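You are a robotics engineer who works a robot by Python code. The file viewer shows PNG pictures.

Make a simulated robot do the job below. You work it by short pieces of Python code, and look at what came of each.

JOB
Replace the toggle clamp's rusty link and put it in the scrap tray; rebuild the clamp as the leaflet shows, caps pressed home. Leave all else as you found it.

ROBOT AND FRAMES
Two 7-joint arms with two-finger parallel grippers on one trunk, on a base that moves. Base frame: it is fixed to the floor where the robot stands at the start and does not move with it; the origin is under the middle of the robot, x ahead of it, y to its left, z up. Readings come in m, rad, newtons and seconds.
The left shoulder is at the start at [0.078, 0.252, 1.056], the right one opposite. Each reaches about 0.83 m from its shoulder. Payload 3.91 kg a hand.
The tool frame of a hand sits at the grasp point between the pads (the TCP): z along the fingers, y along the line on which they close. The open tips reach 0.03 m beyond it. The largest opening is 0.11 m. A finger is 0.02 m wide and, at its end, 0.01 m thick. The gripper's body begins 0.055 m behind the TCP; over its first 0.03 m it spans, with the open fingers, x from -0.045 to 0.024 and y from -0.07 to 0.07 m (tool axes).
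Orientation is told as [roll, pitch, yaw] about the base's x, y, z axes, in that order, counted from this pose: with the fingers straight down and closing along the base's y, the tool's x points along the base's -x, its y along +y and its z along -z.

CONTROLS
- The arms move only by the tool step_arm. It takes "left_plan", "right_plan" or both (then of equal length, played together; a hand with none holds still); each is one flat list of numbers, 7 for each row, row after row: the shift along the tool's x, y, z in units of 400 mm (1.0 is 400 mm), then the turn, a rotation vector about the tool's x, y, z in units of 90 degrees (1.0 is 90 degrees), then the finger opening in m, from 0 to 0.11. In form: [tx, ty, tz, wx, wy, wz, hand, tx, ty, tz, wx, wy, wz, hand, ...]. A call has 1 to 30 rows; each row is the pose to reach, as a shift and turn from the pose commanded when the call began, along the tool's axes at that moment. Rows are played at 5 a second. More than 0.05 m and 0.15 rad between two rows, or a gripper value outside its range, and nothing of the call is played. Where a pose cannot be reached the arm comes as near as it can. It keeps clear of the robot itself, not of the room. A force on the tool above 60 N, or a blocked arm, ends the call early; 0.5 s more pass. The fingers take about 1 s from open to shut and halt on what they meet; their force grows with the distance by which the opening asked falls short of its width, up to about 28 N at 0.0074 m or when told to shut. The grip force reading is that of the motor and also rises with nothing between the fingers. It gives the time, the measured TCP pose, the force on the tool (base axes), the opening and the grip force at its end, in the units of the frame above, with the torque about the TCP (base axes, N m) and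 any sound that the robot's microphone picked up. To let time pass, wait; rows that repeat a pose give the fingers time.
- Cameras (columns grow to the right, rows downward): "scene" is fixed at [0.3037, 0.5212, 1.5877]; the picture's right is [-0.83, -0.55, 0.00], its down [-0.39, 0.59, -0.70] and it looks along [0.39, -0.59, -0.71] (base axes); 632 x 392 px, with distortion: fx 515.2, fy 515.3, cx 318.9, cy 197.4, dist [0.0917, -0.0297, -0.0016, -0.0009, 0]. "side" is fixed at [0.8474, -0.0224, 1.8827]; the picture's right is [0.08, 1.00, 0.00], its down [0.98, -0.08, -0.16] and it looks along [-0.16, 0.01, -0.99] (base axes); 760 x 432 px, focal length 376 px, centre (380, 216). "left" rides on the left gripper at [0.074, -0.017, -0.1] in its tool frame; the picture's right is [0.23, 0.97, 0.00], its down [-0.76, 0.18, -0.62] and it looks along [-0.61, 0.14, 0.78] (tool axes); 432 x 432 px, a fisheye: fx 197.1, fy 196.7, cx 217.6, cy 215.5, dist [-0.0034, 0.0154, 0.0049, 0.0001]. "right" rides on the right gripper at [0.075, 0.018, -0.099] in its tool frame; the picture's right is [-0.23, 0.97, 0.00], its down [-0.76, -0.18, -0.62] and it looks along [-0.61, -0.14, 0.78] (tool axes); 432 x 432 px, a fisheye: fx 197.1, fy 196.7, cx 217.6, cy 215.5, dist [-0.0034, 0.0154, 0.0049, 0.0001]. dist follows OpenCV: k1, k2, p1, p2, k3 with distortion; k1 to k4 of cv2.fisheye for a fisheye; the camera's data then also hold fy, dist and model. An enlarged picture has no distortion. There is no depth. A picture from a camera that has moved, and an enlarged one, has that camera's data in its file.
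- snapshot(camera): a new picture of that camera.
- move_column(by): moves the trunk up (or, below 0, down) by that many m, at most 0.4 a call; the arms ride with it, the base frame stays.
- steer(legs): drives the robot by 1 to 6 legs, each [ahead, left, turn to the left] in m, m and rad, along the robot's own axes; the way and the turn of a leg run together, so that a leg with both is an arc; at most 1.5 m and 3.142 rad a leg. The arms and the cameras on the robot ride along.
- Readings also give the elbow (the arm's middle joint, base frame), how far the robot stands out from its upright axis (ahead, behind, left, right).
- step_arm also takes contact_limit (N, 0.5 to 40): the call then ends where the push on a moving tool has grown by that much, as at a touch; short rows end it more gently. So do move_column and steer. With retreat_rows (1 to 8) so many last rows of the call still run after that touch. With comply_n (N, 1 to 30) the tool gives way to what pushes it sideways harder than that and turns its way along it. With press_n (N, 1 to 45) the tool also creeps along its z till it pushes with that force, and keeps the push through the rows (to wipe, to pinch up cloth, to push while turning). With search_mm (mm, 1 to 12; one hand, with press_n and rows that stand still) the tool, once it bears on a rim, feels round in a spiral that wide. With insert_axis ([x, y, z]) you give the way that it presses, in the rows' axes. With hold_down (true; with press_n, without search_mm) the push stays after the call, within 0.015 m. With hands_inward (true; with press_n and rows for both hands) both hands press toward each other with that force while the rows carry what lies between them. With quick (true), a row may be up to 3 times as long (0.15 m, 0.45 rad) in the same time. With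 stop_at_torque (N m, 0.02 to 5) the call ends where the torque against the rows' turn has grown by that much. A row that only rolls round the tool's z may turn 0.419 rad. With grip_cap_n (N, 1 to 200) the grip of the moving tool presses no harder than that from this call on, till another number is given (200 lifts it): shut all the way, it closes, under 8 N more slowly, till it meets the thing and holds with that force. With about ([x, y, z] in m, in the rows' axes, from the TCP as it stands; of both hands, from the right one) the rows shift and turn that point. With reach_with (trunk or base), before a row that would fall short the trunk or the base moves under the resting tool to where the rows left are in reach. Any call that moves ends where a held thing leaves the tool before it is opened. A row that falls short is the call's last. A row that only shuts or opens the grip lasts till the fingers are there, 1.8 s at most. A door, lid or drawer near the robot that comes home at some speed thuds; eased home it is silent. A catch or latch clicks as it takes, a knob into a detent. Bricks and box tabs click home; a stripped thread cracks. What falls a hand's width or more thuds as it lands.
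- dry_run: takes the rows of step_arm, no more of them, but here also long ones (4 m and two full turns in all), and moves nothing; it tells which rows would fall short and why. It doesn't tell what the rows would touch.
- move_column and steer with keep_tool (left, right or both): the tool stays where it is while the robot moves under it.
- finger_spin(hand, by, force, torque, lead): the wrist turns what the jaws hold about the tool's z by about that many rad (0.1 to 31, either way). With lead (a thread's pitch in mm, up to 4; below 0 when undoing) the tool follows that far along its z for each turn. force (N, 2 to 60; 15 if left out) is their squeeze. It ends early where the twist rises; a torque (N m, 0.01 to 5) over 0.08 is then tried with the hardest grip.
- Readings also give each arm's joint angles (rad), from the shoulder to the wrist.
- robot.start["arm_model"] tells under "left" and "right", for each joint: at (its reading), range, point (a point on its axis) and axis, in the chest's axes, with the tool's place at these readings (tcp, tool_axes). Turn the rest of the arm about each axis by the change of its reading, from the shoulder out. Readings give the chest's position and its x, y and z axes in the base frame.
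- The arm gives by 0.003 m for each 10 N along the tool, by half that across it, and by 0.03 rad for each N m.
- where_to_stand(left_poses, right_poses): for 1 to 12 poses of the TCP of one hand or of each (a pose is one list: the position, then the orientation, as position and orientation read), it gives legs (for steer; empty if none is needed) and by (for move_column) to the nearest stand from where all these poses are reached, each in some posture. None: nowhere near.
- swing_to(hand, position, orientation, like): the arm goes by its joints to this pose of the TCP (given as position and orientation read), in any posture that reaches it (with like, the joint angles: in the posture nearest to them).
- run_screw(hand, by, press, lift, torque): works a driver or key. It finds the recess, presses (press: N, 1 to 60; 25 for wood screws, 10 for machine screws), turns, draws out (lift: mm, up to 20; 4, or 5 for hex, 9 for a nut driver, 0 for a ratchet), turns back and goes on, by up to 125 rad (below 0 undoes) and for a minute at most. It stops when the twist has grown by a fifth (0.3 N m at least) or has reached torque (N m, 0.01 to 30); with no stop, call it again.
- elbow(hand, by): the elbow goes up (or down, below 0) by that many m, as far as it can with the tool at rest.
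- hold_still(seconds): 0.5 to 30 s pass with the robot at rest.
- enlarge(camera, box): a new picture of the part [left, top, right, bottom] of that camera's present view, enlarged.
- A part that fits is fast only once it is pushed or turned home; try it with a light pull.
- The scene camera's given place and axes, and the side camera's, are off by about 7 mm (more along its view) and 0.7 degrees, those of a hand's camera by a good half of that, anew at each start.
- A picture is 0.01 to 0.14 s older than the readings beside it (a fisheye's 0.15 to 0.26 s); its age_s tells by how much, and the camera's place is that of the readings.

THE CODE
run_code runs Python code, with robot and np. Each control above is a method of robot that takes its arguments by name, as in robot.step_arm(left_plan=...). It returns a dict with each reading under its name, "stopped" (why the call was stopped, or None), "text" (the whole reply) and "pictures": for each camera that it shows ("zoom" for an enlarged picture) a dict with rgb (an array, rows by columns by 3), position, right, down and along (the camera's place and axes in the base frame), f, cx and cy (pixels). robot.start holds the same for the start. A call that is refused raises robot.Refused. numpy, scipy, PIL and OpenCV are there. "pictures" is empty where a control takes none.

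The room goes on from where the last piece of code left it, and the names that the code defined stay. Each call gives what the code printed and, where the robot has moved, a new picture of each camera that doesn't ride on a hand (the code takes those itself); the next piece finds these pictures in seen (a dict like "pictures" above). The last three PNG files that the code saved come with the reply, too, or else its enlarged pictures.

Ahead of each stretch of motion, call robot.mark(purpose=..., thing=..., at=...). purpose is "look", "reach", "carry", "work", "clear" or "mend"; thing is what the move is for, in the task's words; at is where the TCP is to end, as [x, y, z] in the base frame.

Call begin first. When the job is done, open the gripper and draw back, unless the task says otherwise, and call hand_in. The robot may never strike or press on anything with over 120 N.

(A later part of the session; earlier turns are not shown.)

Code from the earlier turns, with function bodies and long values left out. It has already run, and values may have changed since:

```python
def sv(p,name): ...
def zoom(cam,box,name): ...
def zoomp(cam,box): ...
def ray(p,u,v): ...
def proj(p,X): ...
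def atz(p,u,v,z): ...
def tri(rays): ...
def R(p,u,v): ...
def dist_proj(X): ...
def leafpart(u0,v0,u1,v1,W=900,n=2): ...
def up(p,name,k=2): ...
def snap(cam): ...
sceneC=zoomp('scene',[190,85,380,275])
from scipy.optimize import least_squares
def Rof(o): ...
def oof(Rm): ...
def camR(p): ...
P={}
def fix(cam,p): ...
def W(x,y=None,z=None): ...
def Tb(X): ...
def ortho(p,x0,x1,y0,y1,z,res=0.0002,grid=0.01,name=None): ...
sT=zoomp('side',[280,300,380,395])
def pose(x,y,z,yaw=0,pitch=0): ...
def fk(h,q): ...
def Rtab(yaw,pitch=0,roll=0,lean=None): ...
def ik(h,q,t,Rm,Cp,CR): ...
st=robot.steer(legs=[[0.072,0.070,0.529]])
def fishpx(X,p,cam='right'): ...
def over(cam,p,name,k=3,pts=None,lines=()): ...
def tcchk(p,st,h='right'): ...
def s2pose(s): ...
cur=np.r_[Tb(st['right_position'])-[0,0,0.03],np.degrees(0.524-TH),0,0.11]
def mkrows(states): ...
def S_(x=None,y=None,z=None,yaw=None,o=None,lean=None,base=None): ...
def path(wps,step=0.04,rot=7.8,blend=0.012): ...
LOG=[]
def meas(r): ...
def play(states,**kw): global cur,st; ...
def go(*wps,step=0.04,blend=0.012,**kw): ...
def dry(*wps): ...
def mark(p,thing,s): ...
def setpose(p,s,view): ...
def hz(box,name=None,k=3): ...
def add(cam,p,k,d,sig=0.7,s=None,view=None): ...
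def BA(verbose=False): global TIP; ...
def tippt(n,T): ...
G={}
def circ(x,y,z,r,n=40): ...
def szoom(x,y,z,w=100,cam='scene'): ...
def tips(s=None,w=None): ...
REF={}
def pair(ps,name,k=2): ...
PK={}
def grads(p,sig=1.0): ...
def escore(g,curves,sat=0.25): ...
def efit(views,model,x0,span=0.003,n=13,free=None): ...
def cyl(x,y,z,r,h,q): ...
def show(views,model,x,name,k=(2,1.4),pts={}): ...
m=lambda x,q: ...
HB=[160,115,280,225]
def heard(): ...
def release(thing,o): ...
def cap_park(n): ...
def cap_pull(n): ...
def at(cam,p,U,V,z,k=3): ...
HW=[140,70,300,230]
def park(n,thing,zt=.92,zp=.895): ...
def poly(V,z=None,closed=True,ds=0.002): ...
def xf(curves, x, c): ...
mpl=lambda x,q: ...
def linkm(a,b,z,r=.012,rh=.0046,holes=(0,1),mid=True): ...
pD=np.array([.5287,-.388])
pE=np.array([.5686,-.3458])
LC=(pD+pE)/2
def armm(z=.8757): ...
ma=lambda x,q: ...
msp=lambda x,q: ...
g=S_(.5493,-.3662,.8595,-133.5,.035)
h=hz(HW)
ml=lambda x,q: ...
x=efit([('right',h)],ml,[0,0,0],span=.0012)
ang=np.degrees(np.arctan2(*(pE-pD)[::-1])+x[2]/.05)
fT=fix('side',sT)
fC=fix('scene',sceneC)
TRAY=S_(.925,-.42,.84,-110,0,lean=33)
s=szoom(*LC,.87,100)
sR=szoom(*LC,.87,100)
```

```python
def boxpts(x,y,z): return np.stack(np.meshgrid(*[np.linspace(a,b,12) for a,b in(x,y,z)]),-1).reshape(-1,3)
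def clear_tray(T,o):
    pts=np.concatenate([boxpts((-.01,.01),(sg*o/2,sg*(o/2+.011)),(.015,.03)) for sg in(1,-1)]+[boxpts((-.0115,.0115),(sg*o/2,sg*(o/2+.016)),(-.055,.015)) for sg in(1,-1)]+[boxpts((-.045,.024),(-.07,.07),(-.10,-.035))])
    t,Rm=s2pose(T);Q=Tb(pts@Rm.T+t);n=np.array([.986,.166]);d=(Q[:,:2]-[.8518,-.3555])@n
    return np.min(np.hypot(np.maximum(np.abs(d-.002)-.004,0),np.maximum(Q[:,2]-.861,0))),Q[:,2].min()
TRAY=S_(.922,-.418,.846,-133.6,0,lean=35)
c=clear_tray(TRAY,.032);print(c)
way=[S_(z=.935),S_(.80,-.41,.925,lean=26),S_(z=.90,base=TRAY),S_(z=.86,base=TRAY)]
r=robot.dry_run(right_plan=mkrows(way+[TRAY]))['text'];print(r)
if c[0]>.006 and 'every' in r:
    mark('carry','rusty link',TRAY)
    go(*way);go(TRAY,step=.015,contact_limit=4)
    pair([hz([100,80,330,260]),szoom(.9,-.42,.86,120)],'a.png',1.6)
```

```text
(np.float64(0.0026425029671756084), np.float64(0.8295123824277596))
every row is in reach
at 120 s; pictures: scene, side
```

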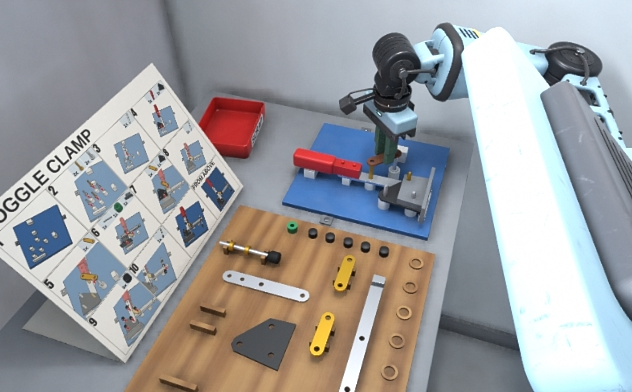

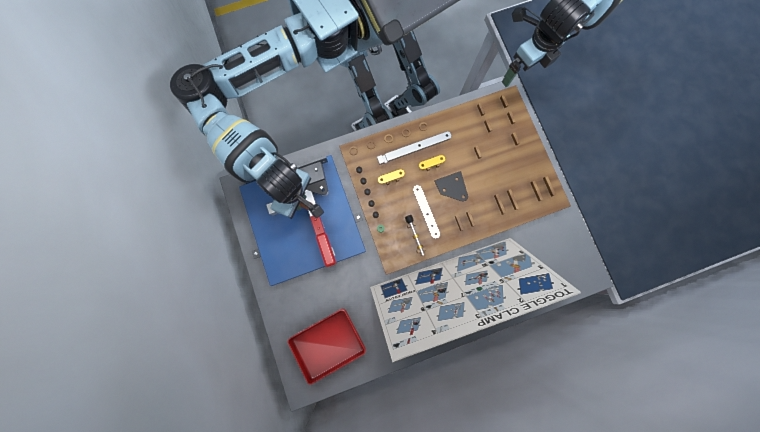

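```python
for yw in (-133.6,-150,-170,-190):
    T=S_(.922,-.415,.850,yw,0,lean=35);t,Rm=s2pose(T);L=Tb(boxpts((-.04,.04),(-.006,.006),(.026,.031))@Rm.T+t)
    print(yw,clear_tray(T,.032),L[:,2].min(),L[:,0].min())
TRAY=S_(.922,-.415,.8505,-133.6,0,lean=34.5)
c=clear_tray(TRAY,.032);print(c)
way=[S_(z=.935),S_(.80,-.41,.925,lean=26),S_(z=.90,base=TRAY),S_(z=.865,base=TRAY)]
r=robot.dry_run(right_plan=mkrows(way+[TRAY]))['text'];print(r)
if c[0]>.006 and 'every' in r:
    mark('carry','rusty link',TRAY)
    go(*way);go(TRAY,step=.015,contact_limit=4)
    pair([hz([100,80,330,260]),szoom(.9,-.42,.86,120)],'a.png',1.6)
```

```text
-133.6 (np.float64(0.006424606552148016), np.float64(0.8335123824277596)) 0.8368419926871251 0.8915700496220399
-150 (np.float64(0.005584025310610339), np.float64(0.8344497256072453)) 0.8317970246453027 0.8873535894238168
-170 (np.float64(0.002932641075220288), np.float64(0.8372894004603397)) 0.8275908480509722 0.8858066289845008
-190 (np.float64(0.012493641102188669), np.float64(0.8416621612063878)) 0.8259887440796162 0.8859271863103694
(np.float64(0.007441790683020375), np.float64(0.8342184918467731))
every row is in reach
t122.7 cmd [   0.922   -0.415    0.865 -133.6     34.5      0.   ] err mm [ 0.4 -0.9 -2.3] deg [ 0.07  0.24 -0.01] F [-0.6  0.4 -1. ] T [-0.01  0.    0.05] w 0.0218 28.5 elb [ 0.503 -0.319  1.038]
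    ["right joints allow a turn about the tool's z of: [3.84, -2.094]"]
t123.8 cmd [   0.922    -0.415     0.8505 -133.6      34.5       0.    ] err mm [ 1.7 -0.2  0.3] deg [ 0.07  0.24 -0.01] F [ 0.3  0.7 -0.1] T [ 0.02  0.03 -0.03] w 0.0218 27.9 elb [ 0.503 -0.317  1.032]
    ["right joints allow a turn about the tool's z of: [3.84, -2.094]"]
at 124 s; pictures: scene, side, a.png
```

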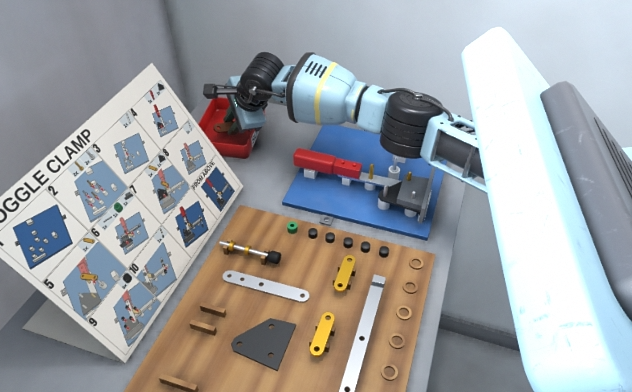

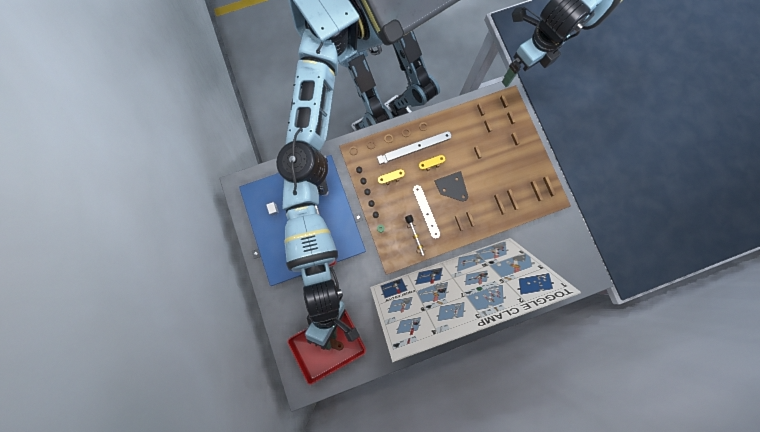

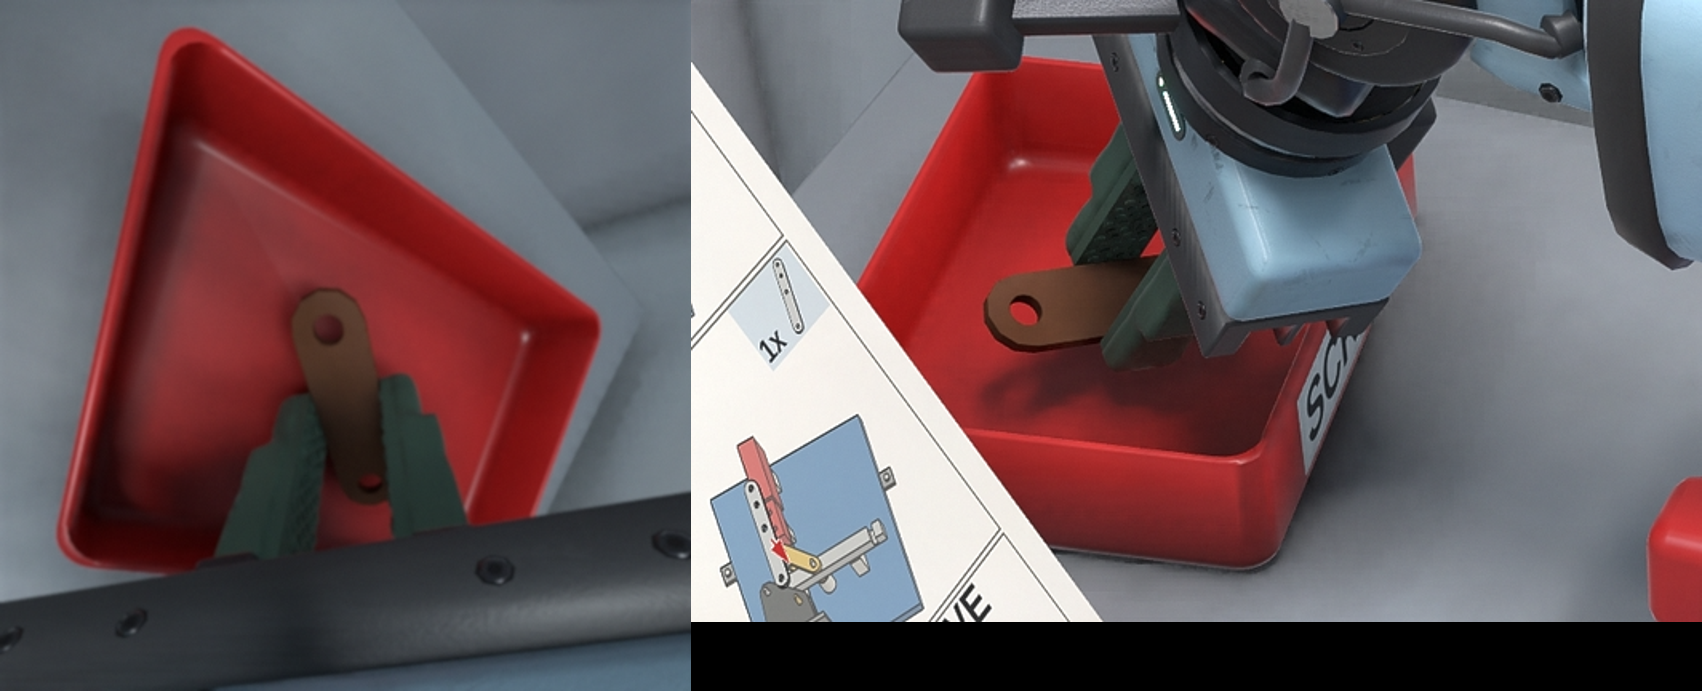

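```python
release('rusty link',.033)
g=S_(.5532,.0176,.8429,-90,.033)
mark('reach','new link',g)
go(S_(z=.905),S_(.76,-.36,.93,-125,lean=16),S_(z=.895,base=g),S_(z=.849,base=g),blend=.01)
play([S_(z=.845),g],contact_limit=8)
n1=Tb(P['n1'])[:2];n2=Tb(P['n2'])[:2];NC=(n1+n2)/2
h=hz(HW);ml=lambda x,q:xf(linkm(n1,n2,.8471,r=.0108,rh=.0045),x,NC)
x=efit([('right',h)],ml,[0,0,0],span=.0012);ang=np.degrees(np.arctan2(*(n2-n1)[::-1])+x[2]/.05);print(NC+x[:2],ang-180)
show([('right',h),('scene',szoom(.92,-.42,.84,120))],ml,x,'a.png',pts=tips())
dP=szoom(.55,-.36,.88,126,'side');over('side',dP,'b.png',2,pts={k:P[k] for k in P if k[0]=='q'})
```

```text
t124.3 cmd [   0.922    -0.415     0.8505 -133.6      34.5       0.033 ] err mm [ 1.1 -0.5 -0.9] deg [ 0.07  0.24 -0.01] F [0.3 0.1 0.1] T [ 0.    0.01 -0.04] w 0.0325 0.0 elb [ 0.5   -0.319  1.033]
    ["right joints allow a turn about the tool's z of: [3.84, -2.094]"]
t128.7 cmd [  0.5532   0.0176   0.849  -90.      34.5      0.033 ] err mm [-0.3 -0.6  1. ] deg [-0.01 -0.09 -0.04] F [-1.6 -1.1  4.4] T [-0.09  0.02 -0.03] w 0.0323 0.1 elb [ 0.53  -0.219  1.121]
    ["right joints allow a turn about the tool's z of: [2.618, -3.665]"]
t129.7 cmd [  0.5532   0.0176   0.8429 -90.      34.5      0.033 ] err mm [-1.  -1.4  6.7] deg [ 0.07  0.3  -0.18] F [-2.7 -0.9  0.6] T [ 0.    0.11 -0.05] w 0.0331 1.4 elb [ 0.533 -0.217  1.12 ]
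    ["right joints allow a turn about the tool's z of: [2.618, -3.665]", "stopped in row 2 (right hand): the force on the tool changed by as much as was asked; the commanded pose now lies on the row's line, as far along as the tool got"]
STOPPED stopped in row 2 (right hand): the force on the tool changed by as much as was asked; the commanded pose now lies on the row's line, as far along as the tool got
[0.5538 0.0183] -89.91616477557001
at 130 s; pictures: scene, side, a.png, b.png
```

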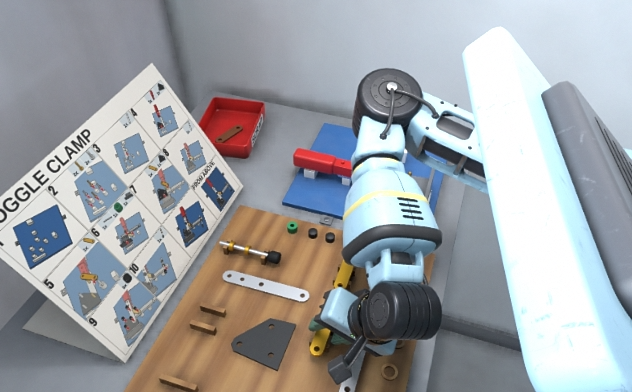

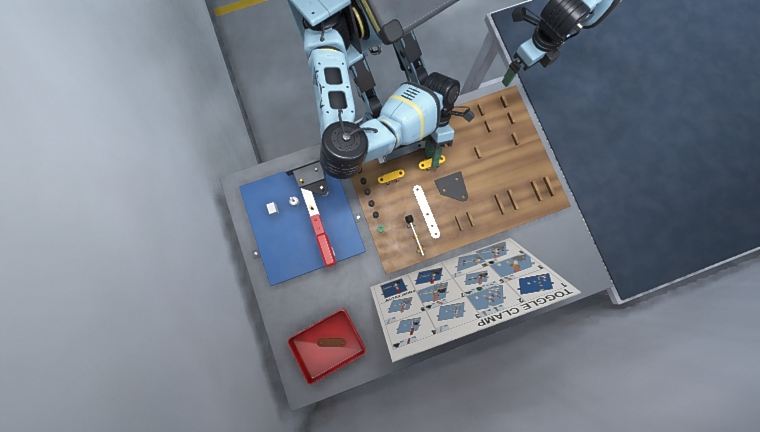

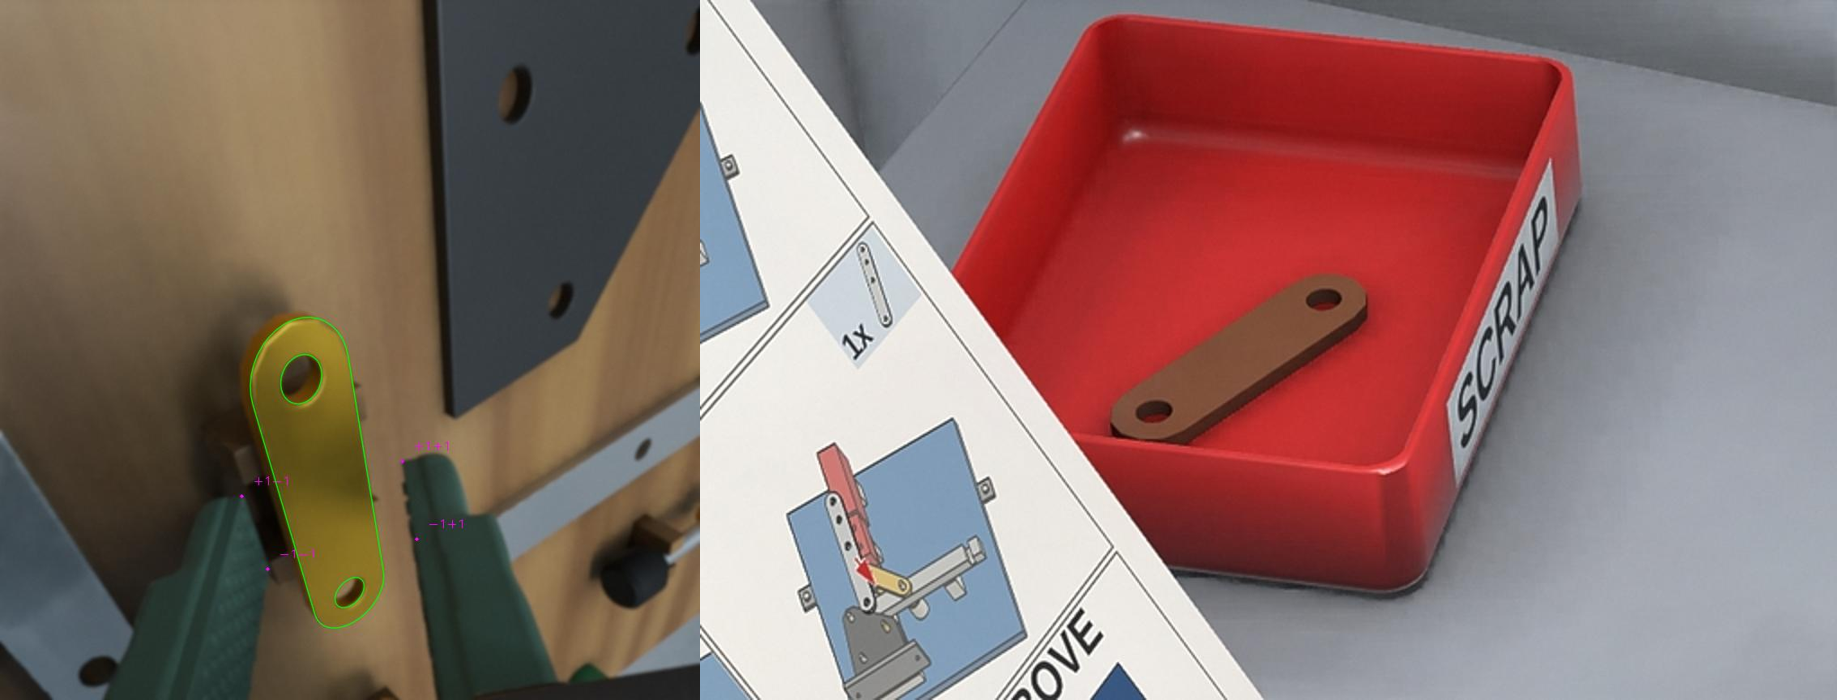

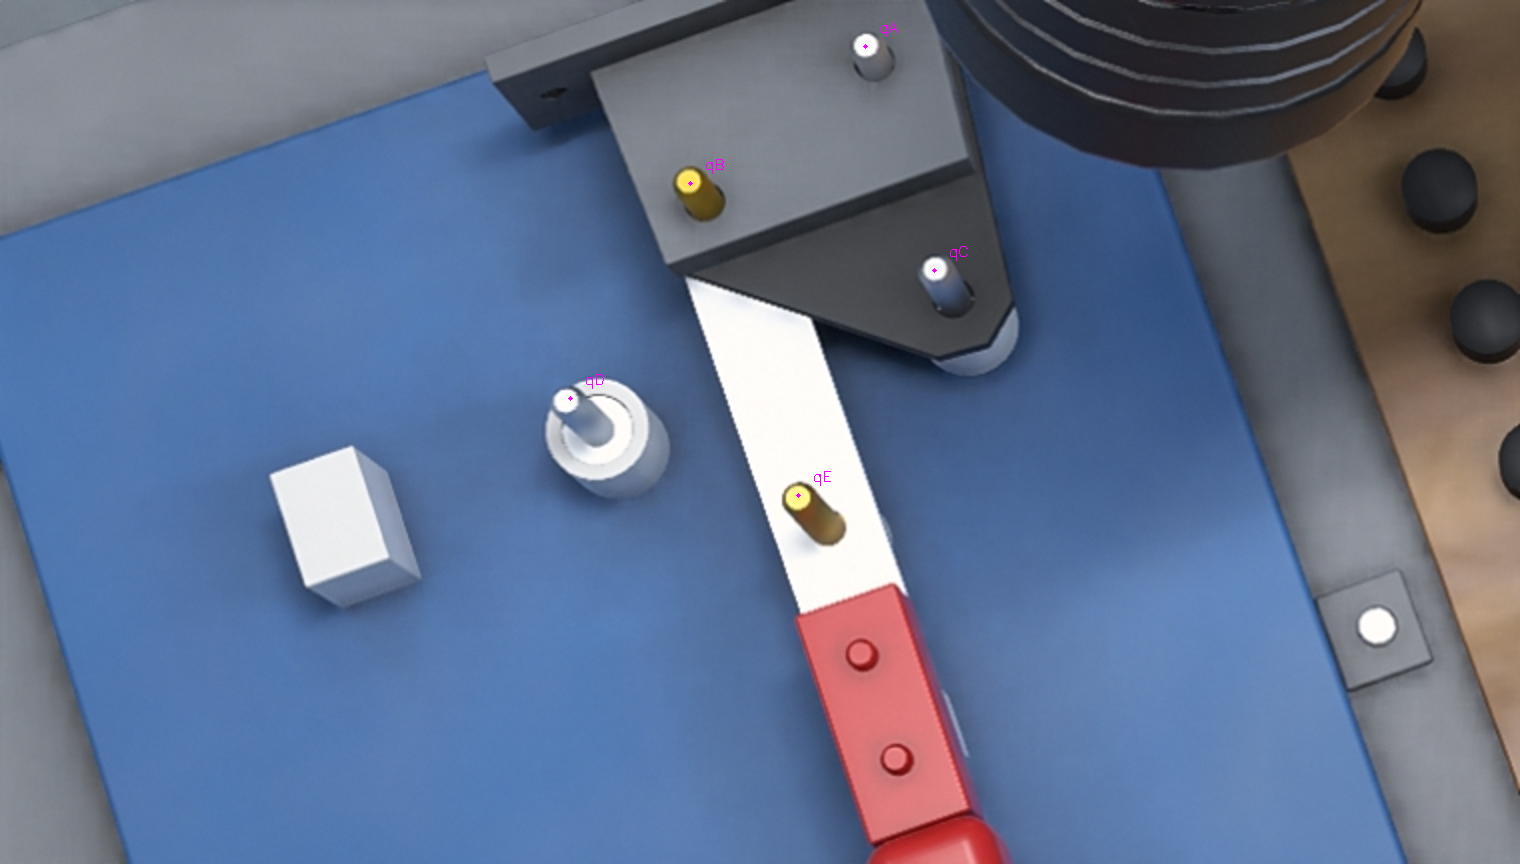

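```python
cur[:3]=[.5532,.0176,.849]
g=S_(.5532,.0176,.8429,-90,.033,lean=0)
mark('mend','new link',g)
go(S_(z=.868),S_(z=.868,base=g),S_(z=.8455,base=g),blend=.008)
h=hz(HW);s=szoom(.553,.0176,.85,100)
x=efit([('right',h)],ml,[0,0,0,0],span=.0012);ang=np.degrees(np.arctan2(*(n2-n1)[::-1])+x[2]/.05);print(NC+x[:2],ang-180,x[3])
show([('right',h),('scene',s)],ml,[0,0,0],'a.png',pts=tips())
E=np.array([m-c[:3] for c,m,_,_ in LOG[:-3]]);print(np.median(E,0),E.std(0))
```

```text
t131.7 cmd [  0.5532   0.0176   0.8455 -90.       0.       0.033 ] err mm [ 0.5 -0.6 -0.4] deg [-0.   -0.06 -0.16] F [ 0.2 -0.3  0.6] T [ 0.01  0.02 -0.03] w 0.0326 0.1 elb [ 0.515 -0.289  1.092]
    ["right joints allow a turn about the tool's z of: [2.967, -2.967]"]
[0.5528 0.0189] -89.6195955172261 -0.002450234293331251
[ 0.0003 -0.0002 -0.0005] [0.0007 0.0007 0.001 ]
at 132 s; pictures: scene, side, a.png
```

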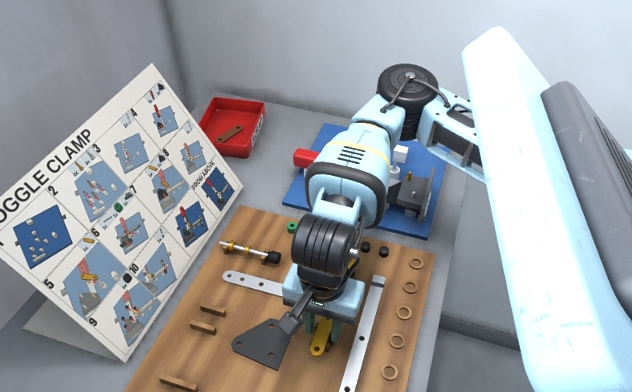

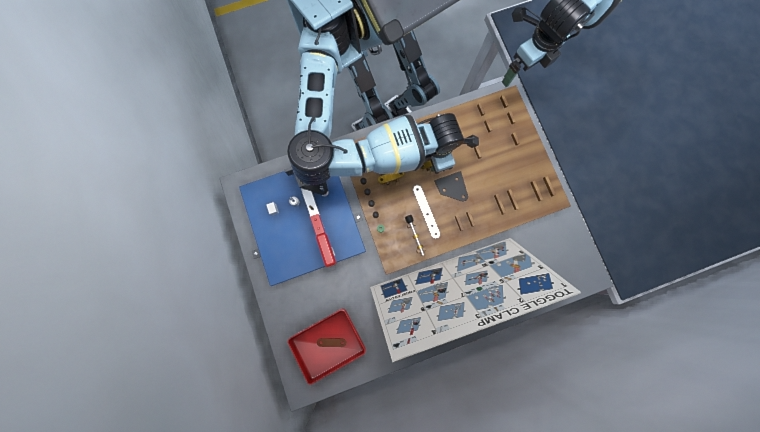

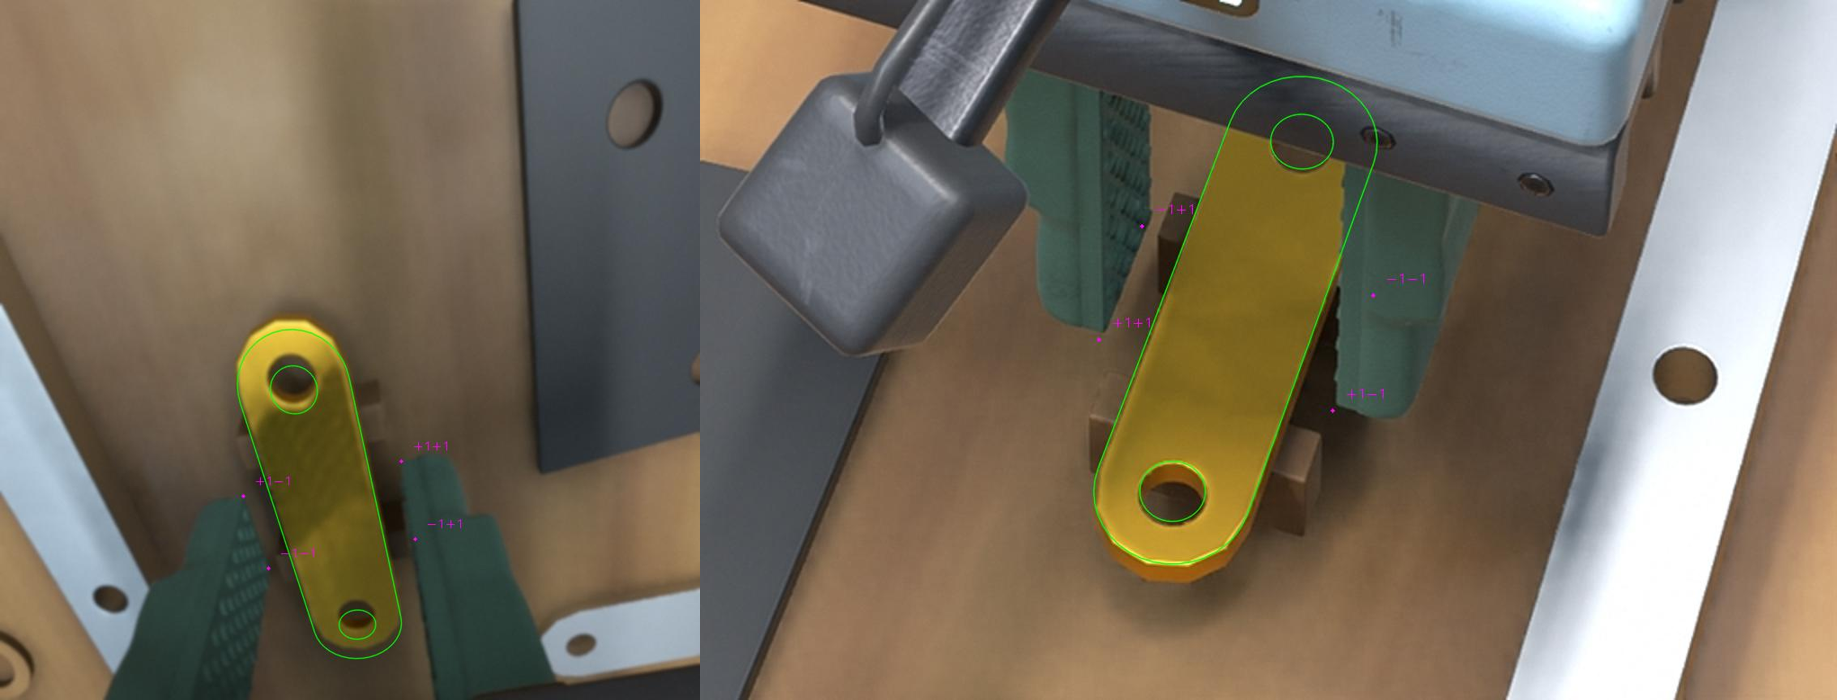

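```python
mark('reach','new link',S_(.553,.0187,.842))
play([S_(.553,.0187,.842,-89.8)]);play([S_(o=0)]);REF['new0']=hz(HW)
T=G['rusty'].copy();mark('carry','new link',T)
go(S_(z=.895),S_(z=.925,base=T),S_(z=.90,base=T),blend=.008)
REF['new1']=hz(HW);s=szoom(*LC,.87,100)
pair([REF['rusty2'],REF['new1']],'a.png',2.2);pair([sR,s],'b.png',1.5)
```

```text
t132.2 cmd [  0.553    0.0187   0.842  -89.8      0.       0.033 ] err mm [ 0.4 -0.4 -0.4] deg [0.06 0.   0.1 ] F [ 0.2 -0.1 -0.1] T [-0.01  0.   -0.01] w 0.0326 0.0 elb [ 0.517 -0.287  1.091]
    ["right joints allow a turn about the tool's z of: [2.967, -2.967]"]
t132.8 cmd [  0.553    0.0187   0.842  -89.8      0.       0.    ] err mm [ 0.4 -0.4 -0.3] deg [0.06 0.   0.1 ] F [-0.3 -0.2 -0.4] T [ 0.04  0.01 -0.01] w 0.0216 27.7 elb [ 0.517 -0.287  1.091]
    ["right joints allow a turn about the tool's z of: [2.967, -2.967]"]
t136.1 cmd [   0.5495   -0.3661    0.9    -133.6       0.        0.    ] err mm [ 0.9 -1.3  1.1] deg [ 0.08 -0.08  0.07] F [ 0.   0.1 -0.7] T [ 0.    0.01 -0.01] w 0.0216 27.3 elb [ 0.271 -0.482  1.048]
    ["right joints allow a turn about the tool's z of: [3.316, -2.618]"]
at 136 s; pictures: scene, side, a.png, b.png
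```

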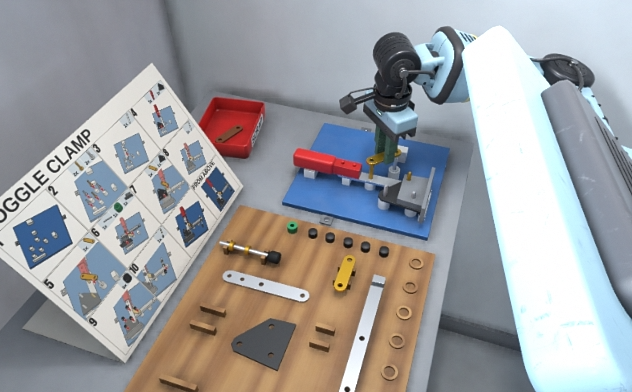

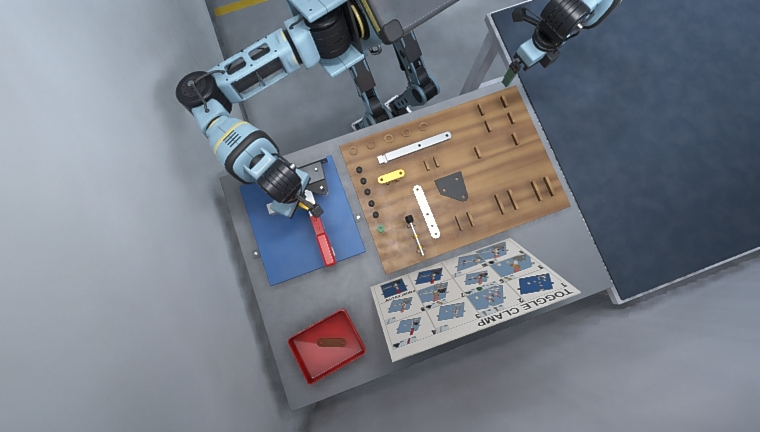

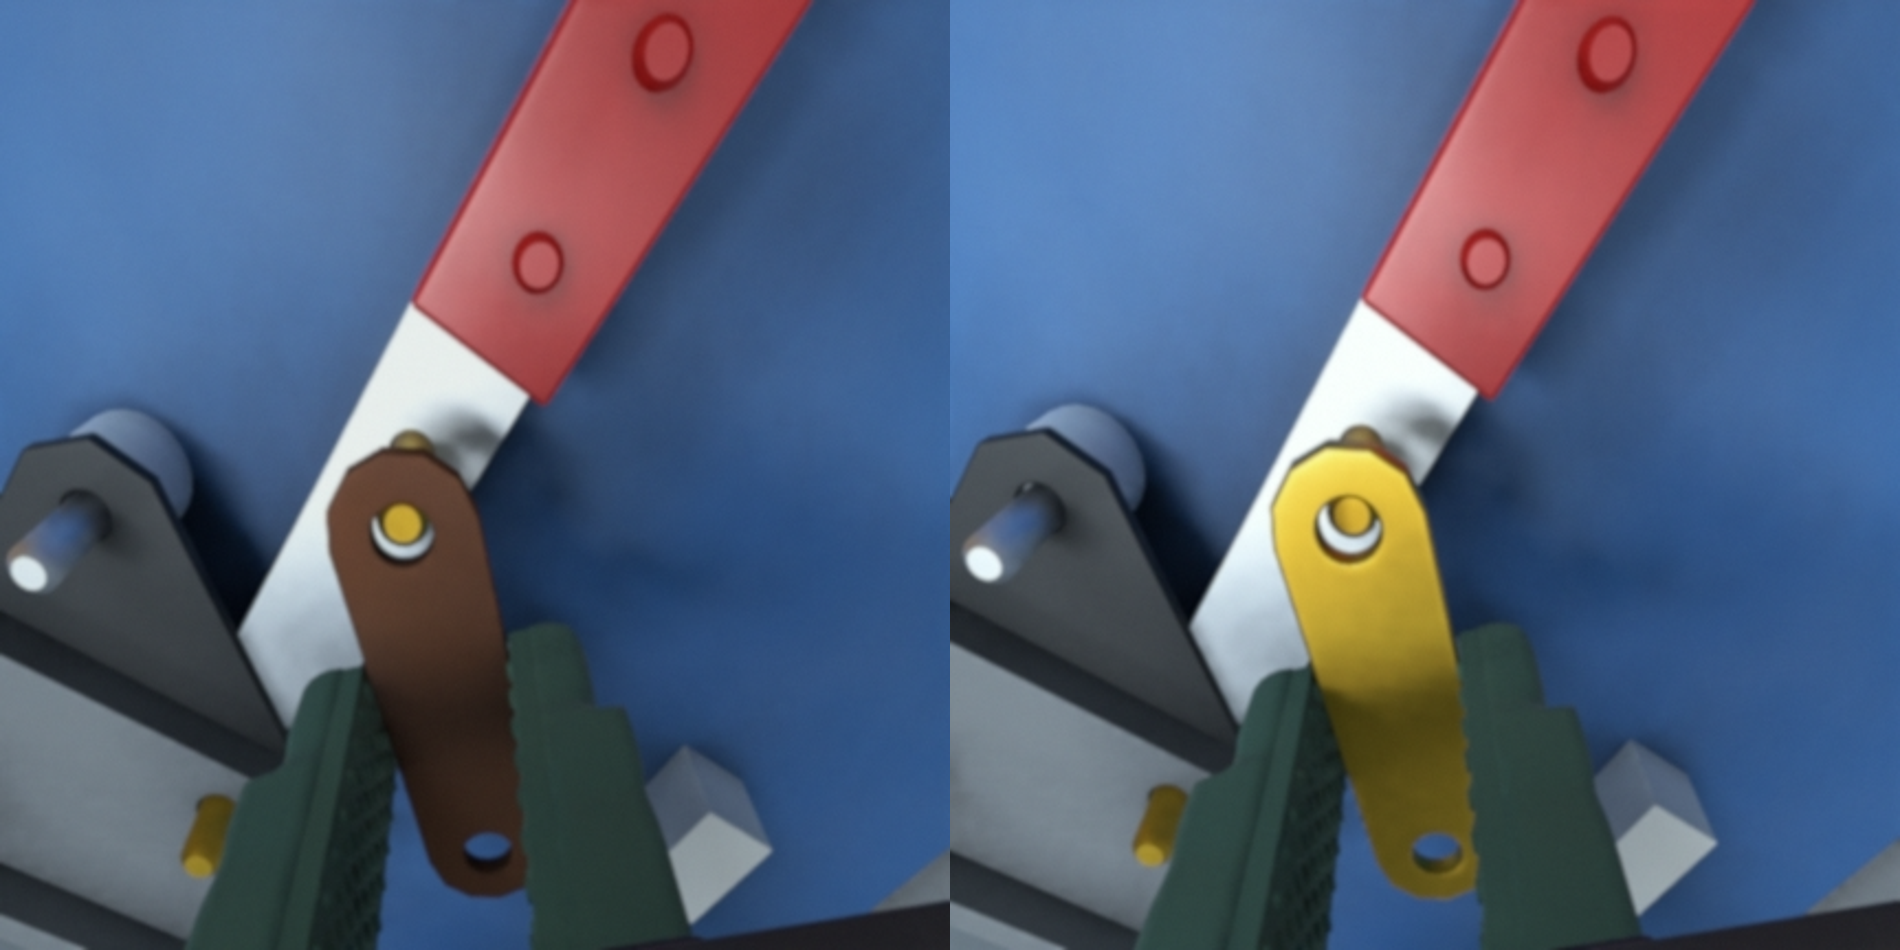

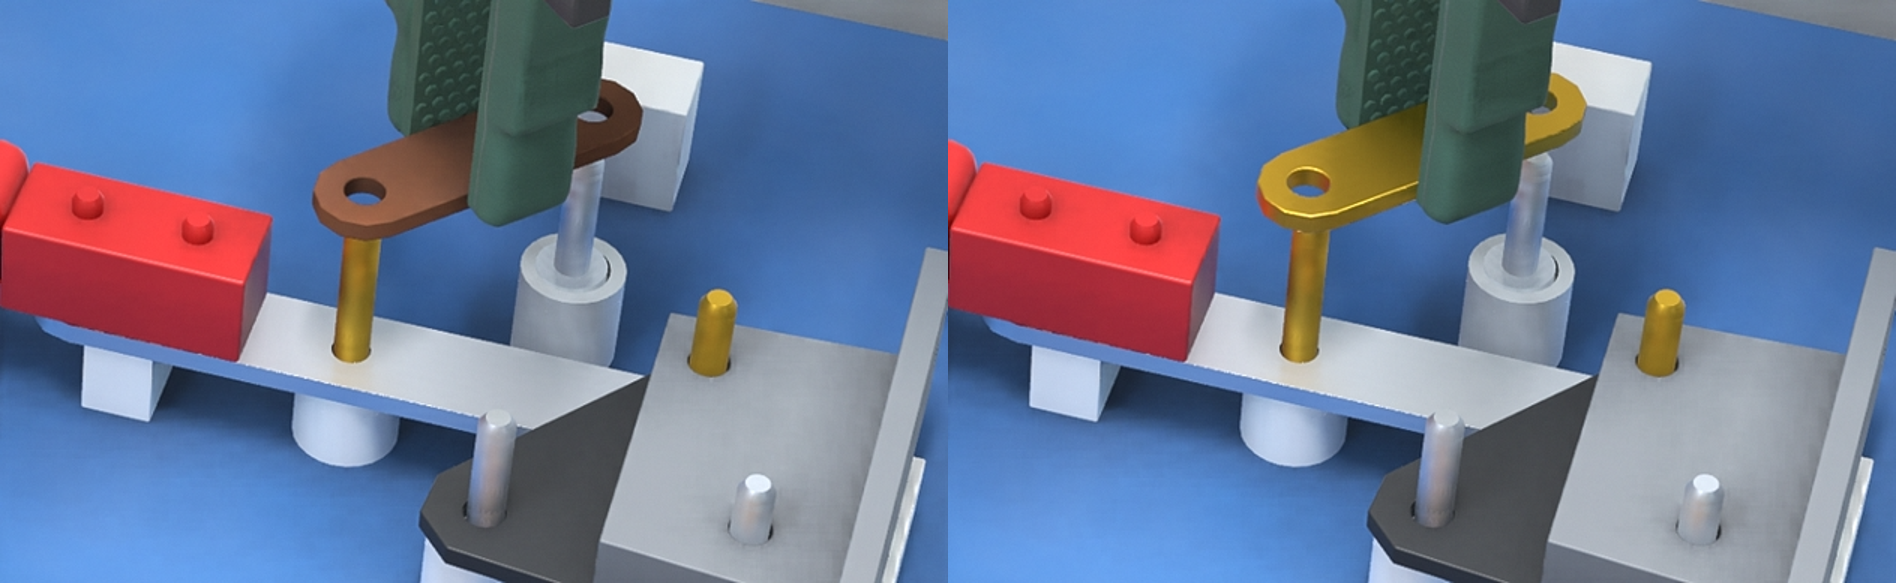

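```python
def delta(ref,now,k,L):
    qn=fix('right',now);X=np.array([W(at('right',ref,*a,z,k)) for a,b,z in L]);U=np.array([b for a,b,z in L])/k
    r=least_squares(lambda d:(proj(qn,X+W(d))-U).ravel(),np.zeros(3),x_scale=1e-3);return r.x,np.abs(r.fun).max()
bg,e=delta(REF['rusty2'],REF['new1'],2.2,[((28,573),(34,564),.8893),((402,523),(403,516),.8944),((198,864),(200,853),.8944),((540,264),(536,260),.885),((667,50),(662,52),.885),((772,849),(767,842),.864)]);print('bg',bg*1e3,e)
q=fix('right',REF['new1']);q['position']=q['position']-W(bg)
A=tri([R(fix('right',REF['rusty2']),402/2.2,534/2.2),R(fix('scene',sR),365/1.5,190/1.5)]);B=tri([R(q,399/2.2,528/2.2),R(fix('scene',s),360/1.5,183/1.5)])
print(Tb(A[0]),A[1][0],Tb(B[0]),B[1][0])
for nm,p in(('rusty',REF['rusty2']),('new',REF['new1'])):
    ml=lambda x,q:xf(linkm(pD,pE,.9042,r=.0107,rh=.0046,mid=False),x,LC)
    print(nm,efit([('right',p)],ml,[0.001,0.001,0,0],span=.001,n=7)*1e3)
print('pins side',[at('side',dP,*uv,z,2) for uv,z in(((566,401),.8893),((797,497),.8944),((934,268),.8893),((689,181),.8944),((865,45),.8893))])
```

```text
bg [-0.0077  0.2173 -3.1709] 0.6873582001842351
[ 0.5694 -0.3453  0.9036] 0.0001437246853992266 [ 0.5701 -0.3447  0.9061] 0.0002872282373763511
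rusty [ 1.2029  0.7825 -0.4534 -1.4231]
new [ 1.3683  1.3824  0.1849 -0.1591]
pins side [array([ 0.529 , -0.3883,  0.8893]), array([ 0.5686, -0.3461,  0.8944]), array([ 0.528 , -0.3013,  0.8893]), array([ 0.4917, -0.3463,  0.8944]), array([ 0.4734, -0.2995,  0.8893])]
at 136 s; pictures: none, as the robot has not moved
```

```python
cur[2]+=.0013
G['new']=S_(.5487,-.3669,.8594)
mark('carry','new link',G['new'])
go(S_(z=.897,base=G['new']),G['new'],step=.01,blend=.002,contact_limit=4)
h=hz(HW);s=szoom(*LC,.87,100)
pair([REF['rusty0'],h],'a.png',1.4);over('scene',s,'b.png',2,pts={k:P[k] for k in P if k[0]=='q'})
```

```text
t138.3 cmd [   0.5487   -0.3669    0.8594 -133.6       0.        0.    ] err mm [-0.1 -0.6 -0.9] deg [ 0.08 -0.08  0.07] F [-0.6  0.1 -0.9] T [-0.02  0.05 -0.02] w 0.0216 27.9 elb [ 0.265 -0.486  1.043]
    ["right joints allow a turn about the tool's z of: [3.316, -2.618]"]
at 138 s; pictures: scene, side, a.png, b.png
```

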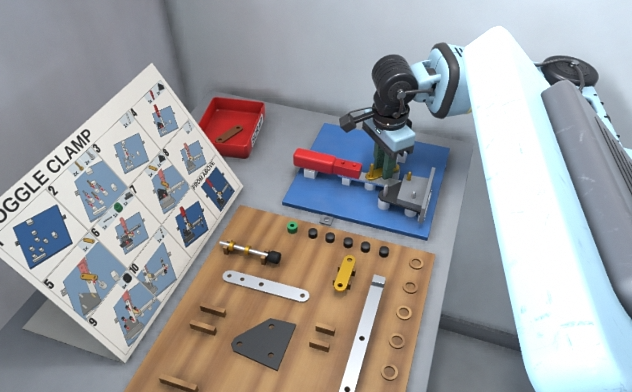

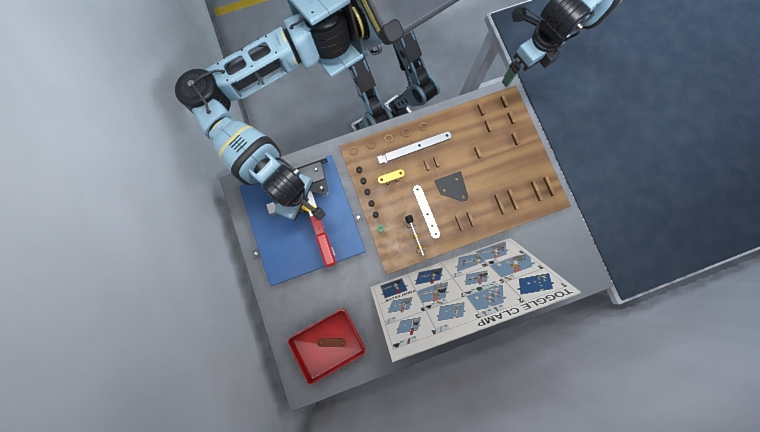

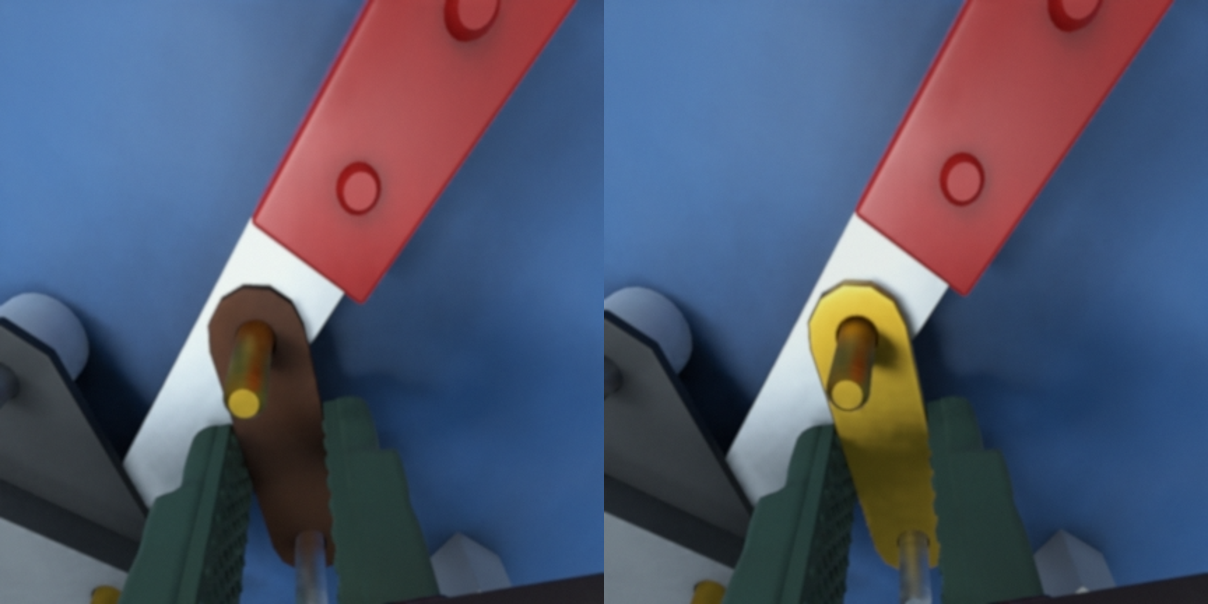

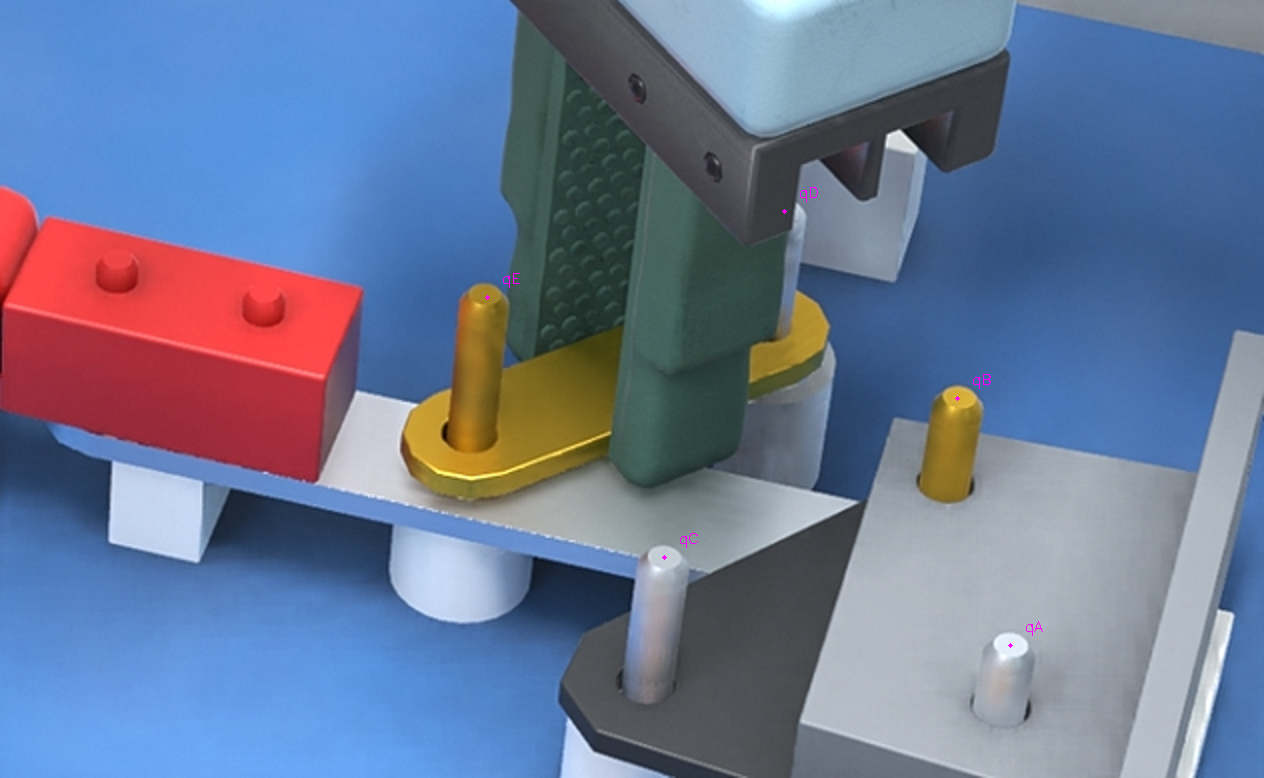

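```python
play([S_(z=.8588)]);release('new link',.033)
def fetch(n,thing,o,zt=.92,zp=.895):
    g=S_(o=o,base=PK[n]);mark('reach',thing,g)
    go(S_(z=zt),S_(z=zp,base=g),g,blend=.008)
PK['spacer'][2]=.8277
fetch('spacer','spacer',.031,zp=.905)
s0=szoom(*LC,.87,100)
h=hz(HB);msp=lambda x,q:[circ(x[0],x[1],.8376,.0098,60),circ(x[0],x[1],.8376,.0046,40)]
x=efit([('right',h)],msp,cur[:2],span=.002);print(x);assert np.linalg.norm(x-cur[:2])<.002
show([('right',h),('scene',s0)],msp,x,'a.png')
play([S_(x[0],x[1],o=0)])
T=G['spacer'];mark('carry','spacer',T)
go(S_(z=.905),S_(z=.925,base=T),S_(z=.899,base=T),blend=.008)
h=hz(HB);s=szoom(*LC,.88,100)
msp=lambda x,q:[circ(x[0],x[1],cur[2]+.01,.0098,60),circ(x[0],x[1],cur[2]+.01,.0046,40)]
x=efit([('right',h)],msp,cur[:2],span=.002);print(x)
pair([REF['spacer1'],h],'b.png',1.8)
```

```text
t138.8 cmd [   0.5487   -0.3669    0.8588 -133.6       0.        0.    ] err mm [ 1.3 -0.4 -1.5] deg [ 0.08 -0.08  0.07] F [ 0.4 -0.4 -0.5] T [0.02 0.01 0.  ] w 0.0216 28.1 elb [ 0.262 -0.486  1.044]
    ["right joints allow a turn about the tool's z of: [3.316, -2.618]"]
t139.4 cmd [   0.5487   -0.3669    0.8588 -133.6       0.        0.033 ] err mm [ 1.3 -0.5 -1.6] deg [ 0.08 -0.08  0.07] F [ 0.6 -0.5  0. ] T [-0.01  0.    0.  ] w 0.0325 0.2 elb [ 0.262 -0.486  1.044]
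    ["right joints allow a turn about the tool's z of: [3.316, -2.618]"]
t142.2 cmd [   0.682    -0.185     0.8277 -160.        0.        0.031 ] err mm [ 1.5 -0.9 -1. ] deg [0.   0.   0.06] F [1.3 0.1 2.5] T [ 0.05 -0.02 -0.05] w 0.0325 0.0 elb [ 0.451 -0.389  1.072]
    ["right joints allow a turn about the tool's z of: [2.443, -3.316]"]
[ 0.6794 -0.1857]
Traceback (most recent call last):
  File "code58", line 10, in <module>
    x=efit([('right',h)],msp,cur[:2],span=.002);print(x);assert np.linalg.norm(x-cur[:2])<.002
                                                                ^^^^^^^^^^^^^^^^^^^^^^^^^^^^^^
AssertionError
at 142 s; pictures: scene, side, 373_zoom.png, 374_zoom.png
```

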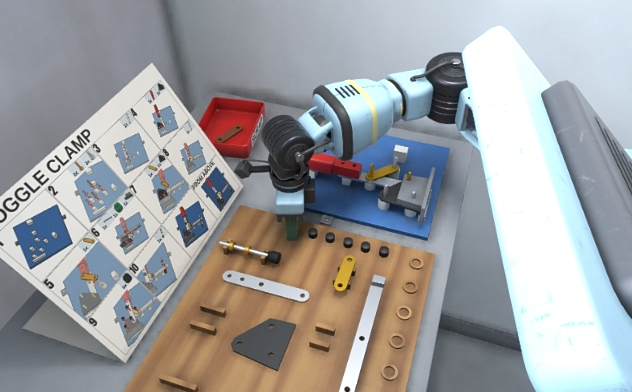

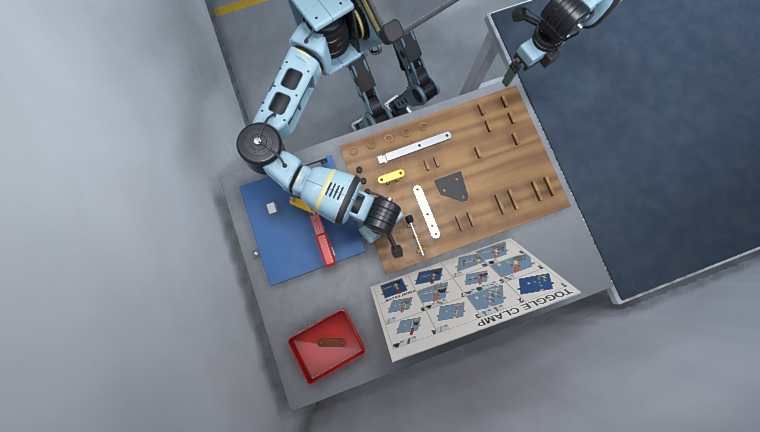

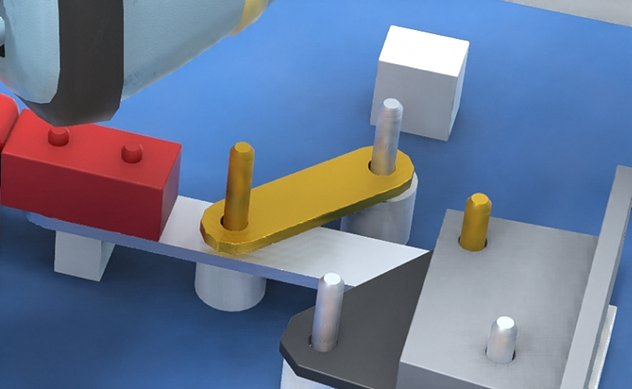

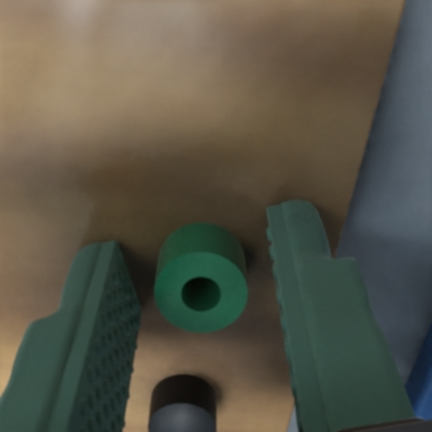

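```python
h=hz(HB);print(efit([('right',h)],msp,cur[:2],span=.003),efit([('right',REF['spacerR'])],msp,cur[:2],span=.003))
s=szoom(.682,-.185,.83,100)
show([('right',REF['spacerR']),('right',h)],msp,cur[:2],'a.png');over('scene',s,'b.png',1,pts=tips())
for nm,z in (('spacer0',.8757),('spacer1',.912)):
    print(efit([('right',REF[nm])],lambda x,q:[circ(x[0],x[1],z,.0098,60)],G['spacer'][:2],span=.003))
```

```text
[ 0.6794 -0.1857] [ 0.6798 -0.1856]
[ 0.5687 -0.3444]
[ 0.5682 -0.3456]
at 142 s; pictures: a.png, b.png
```

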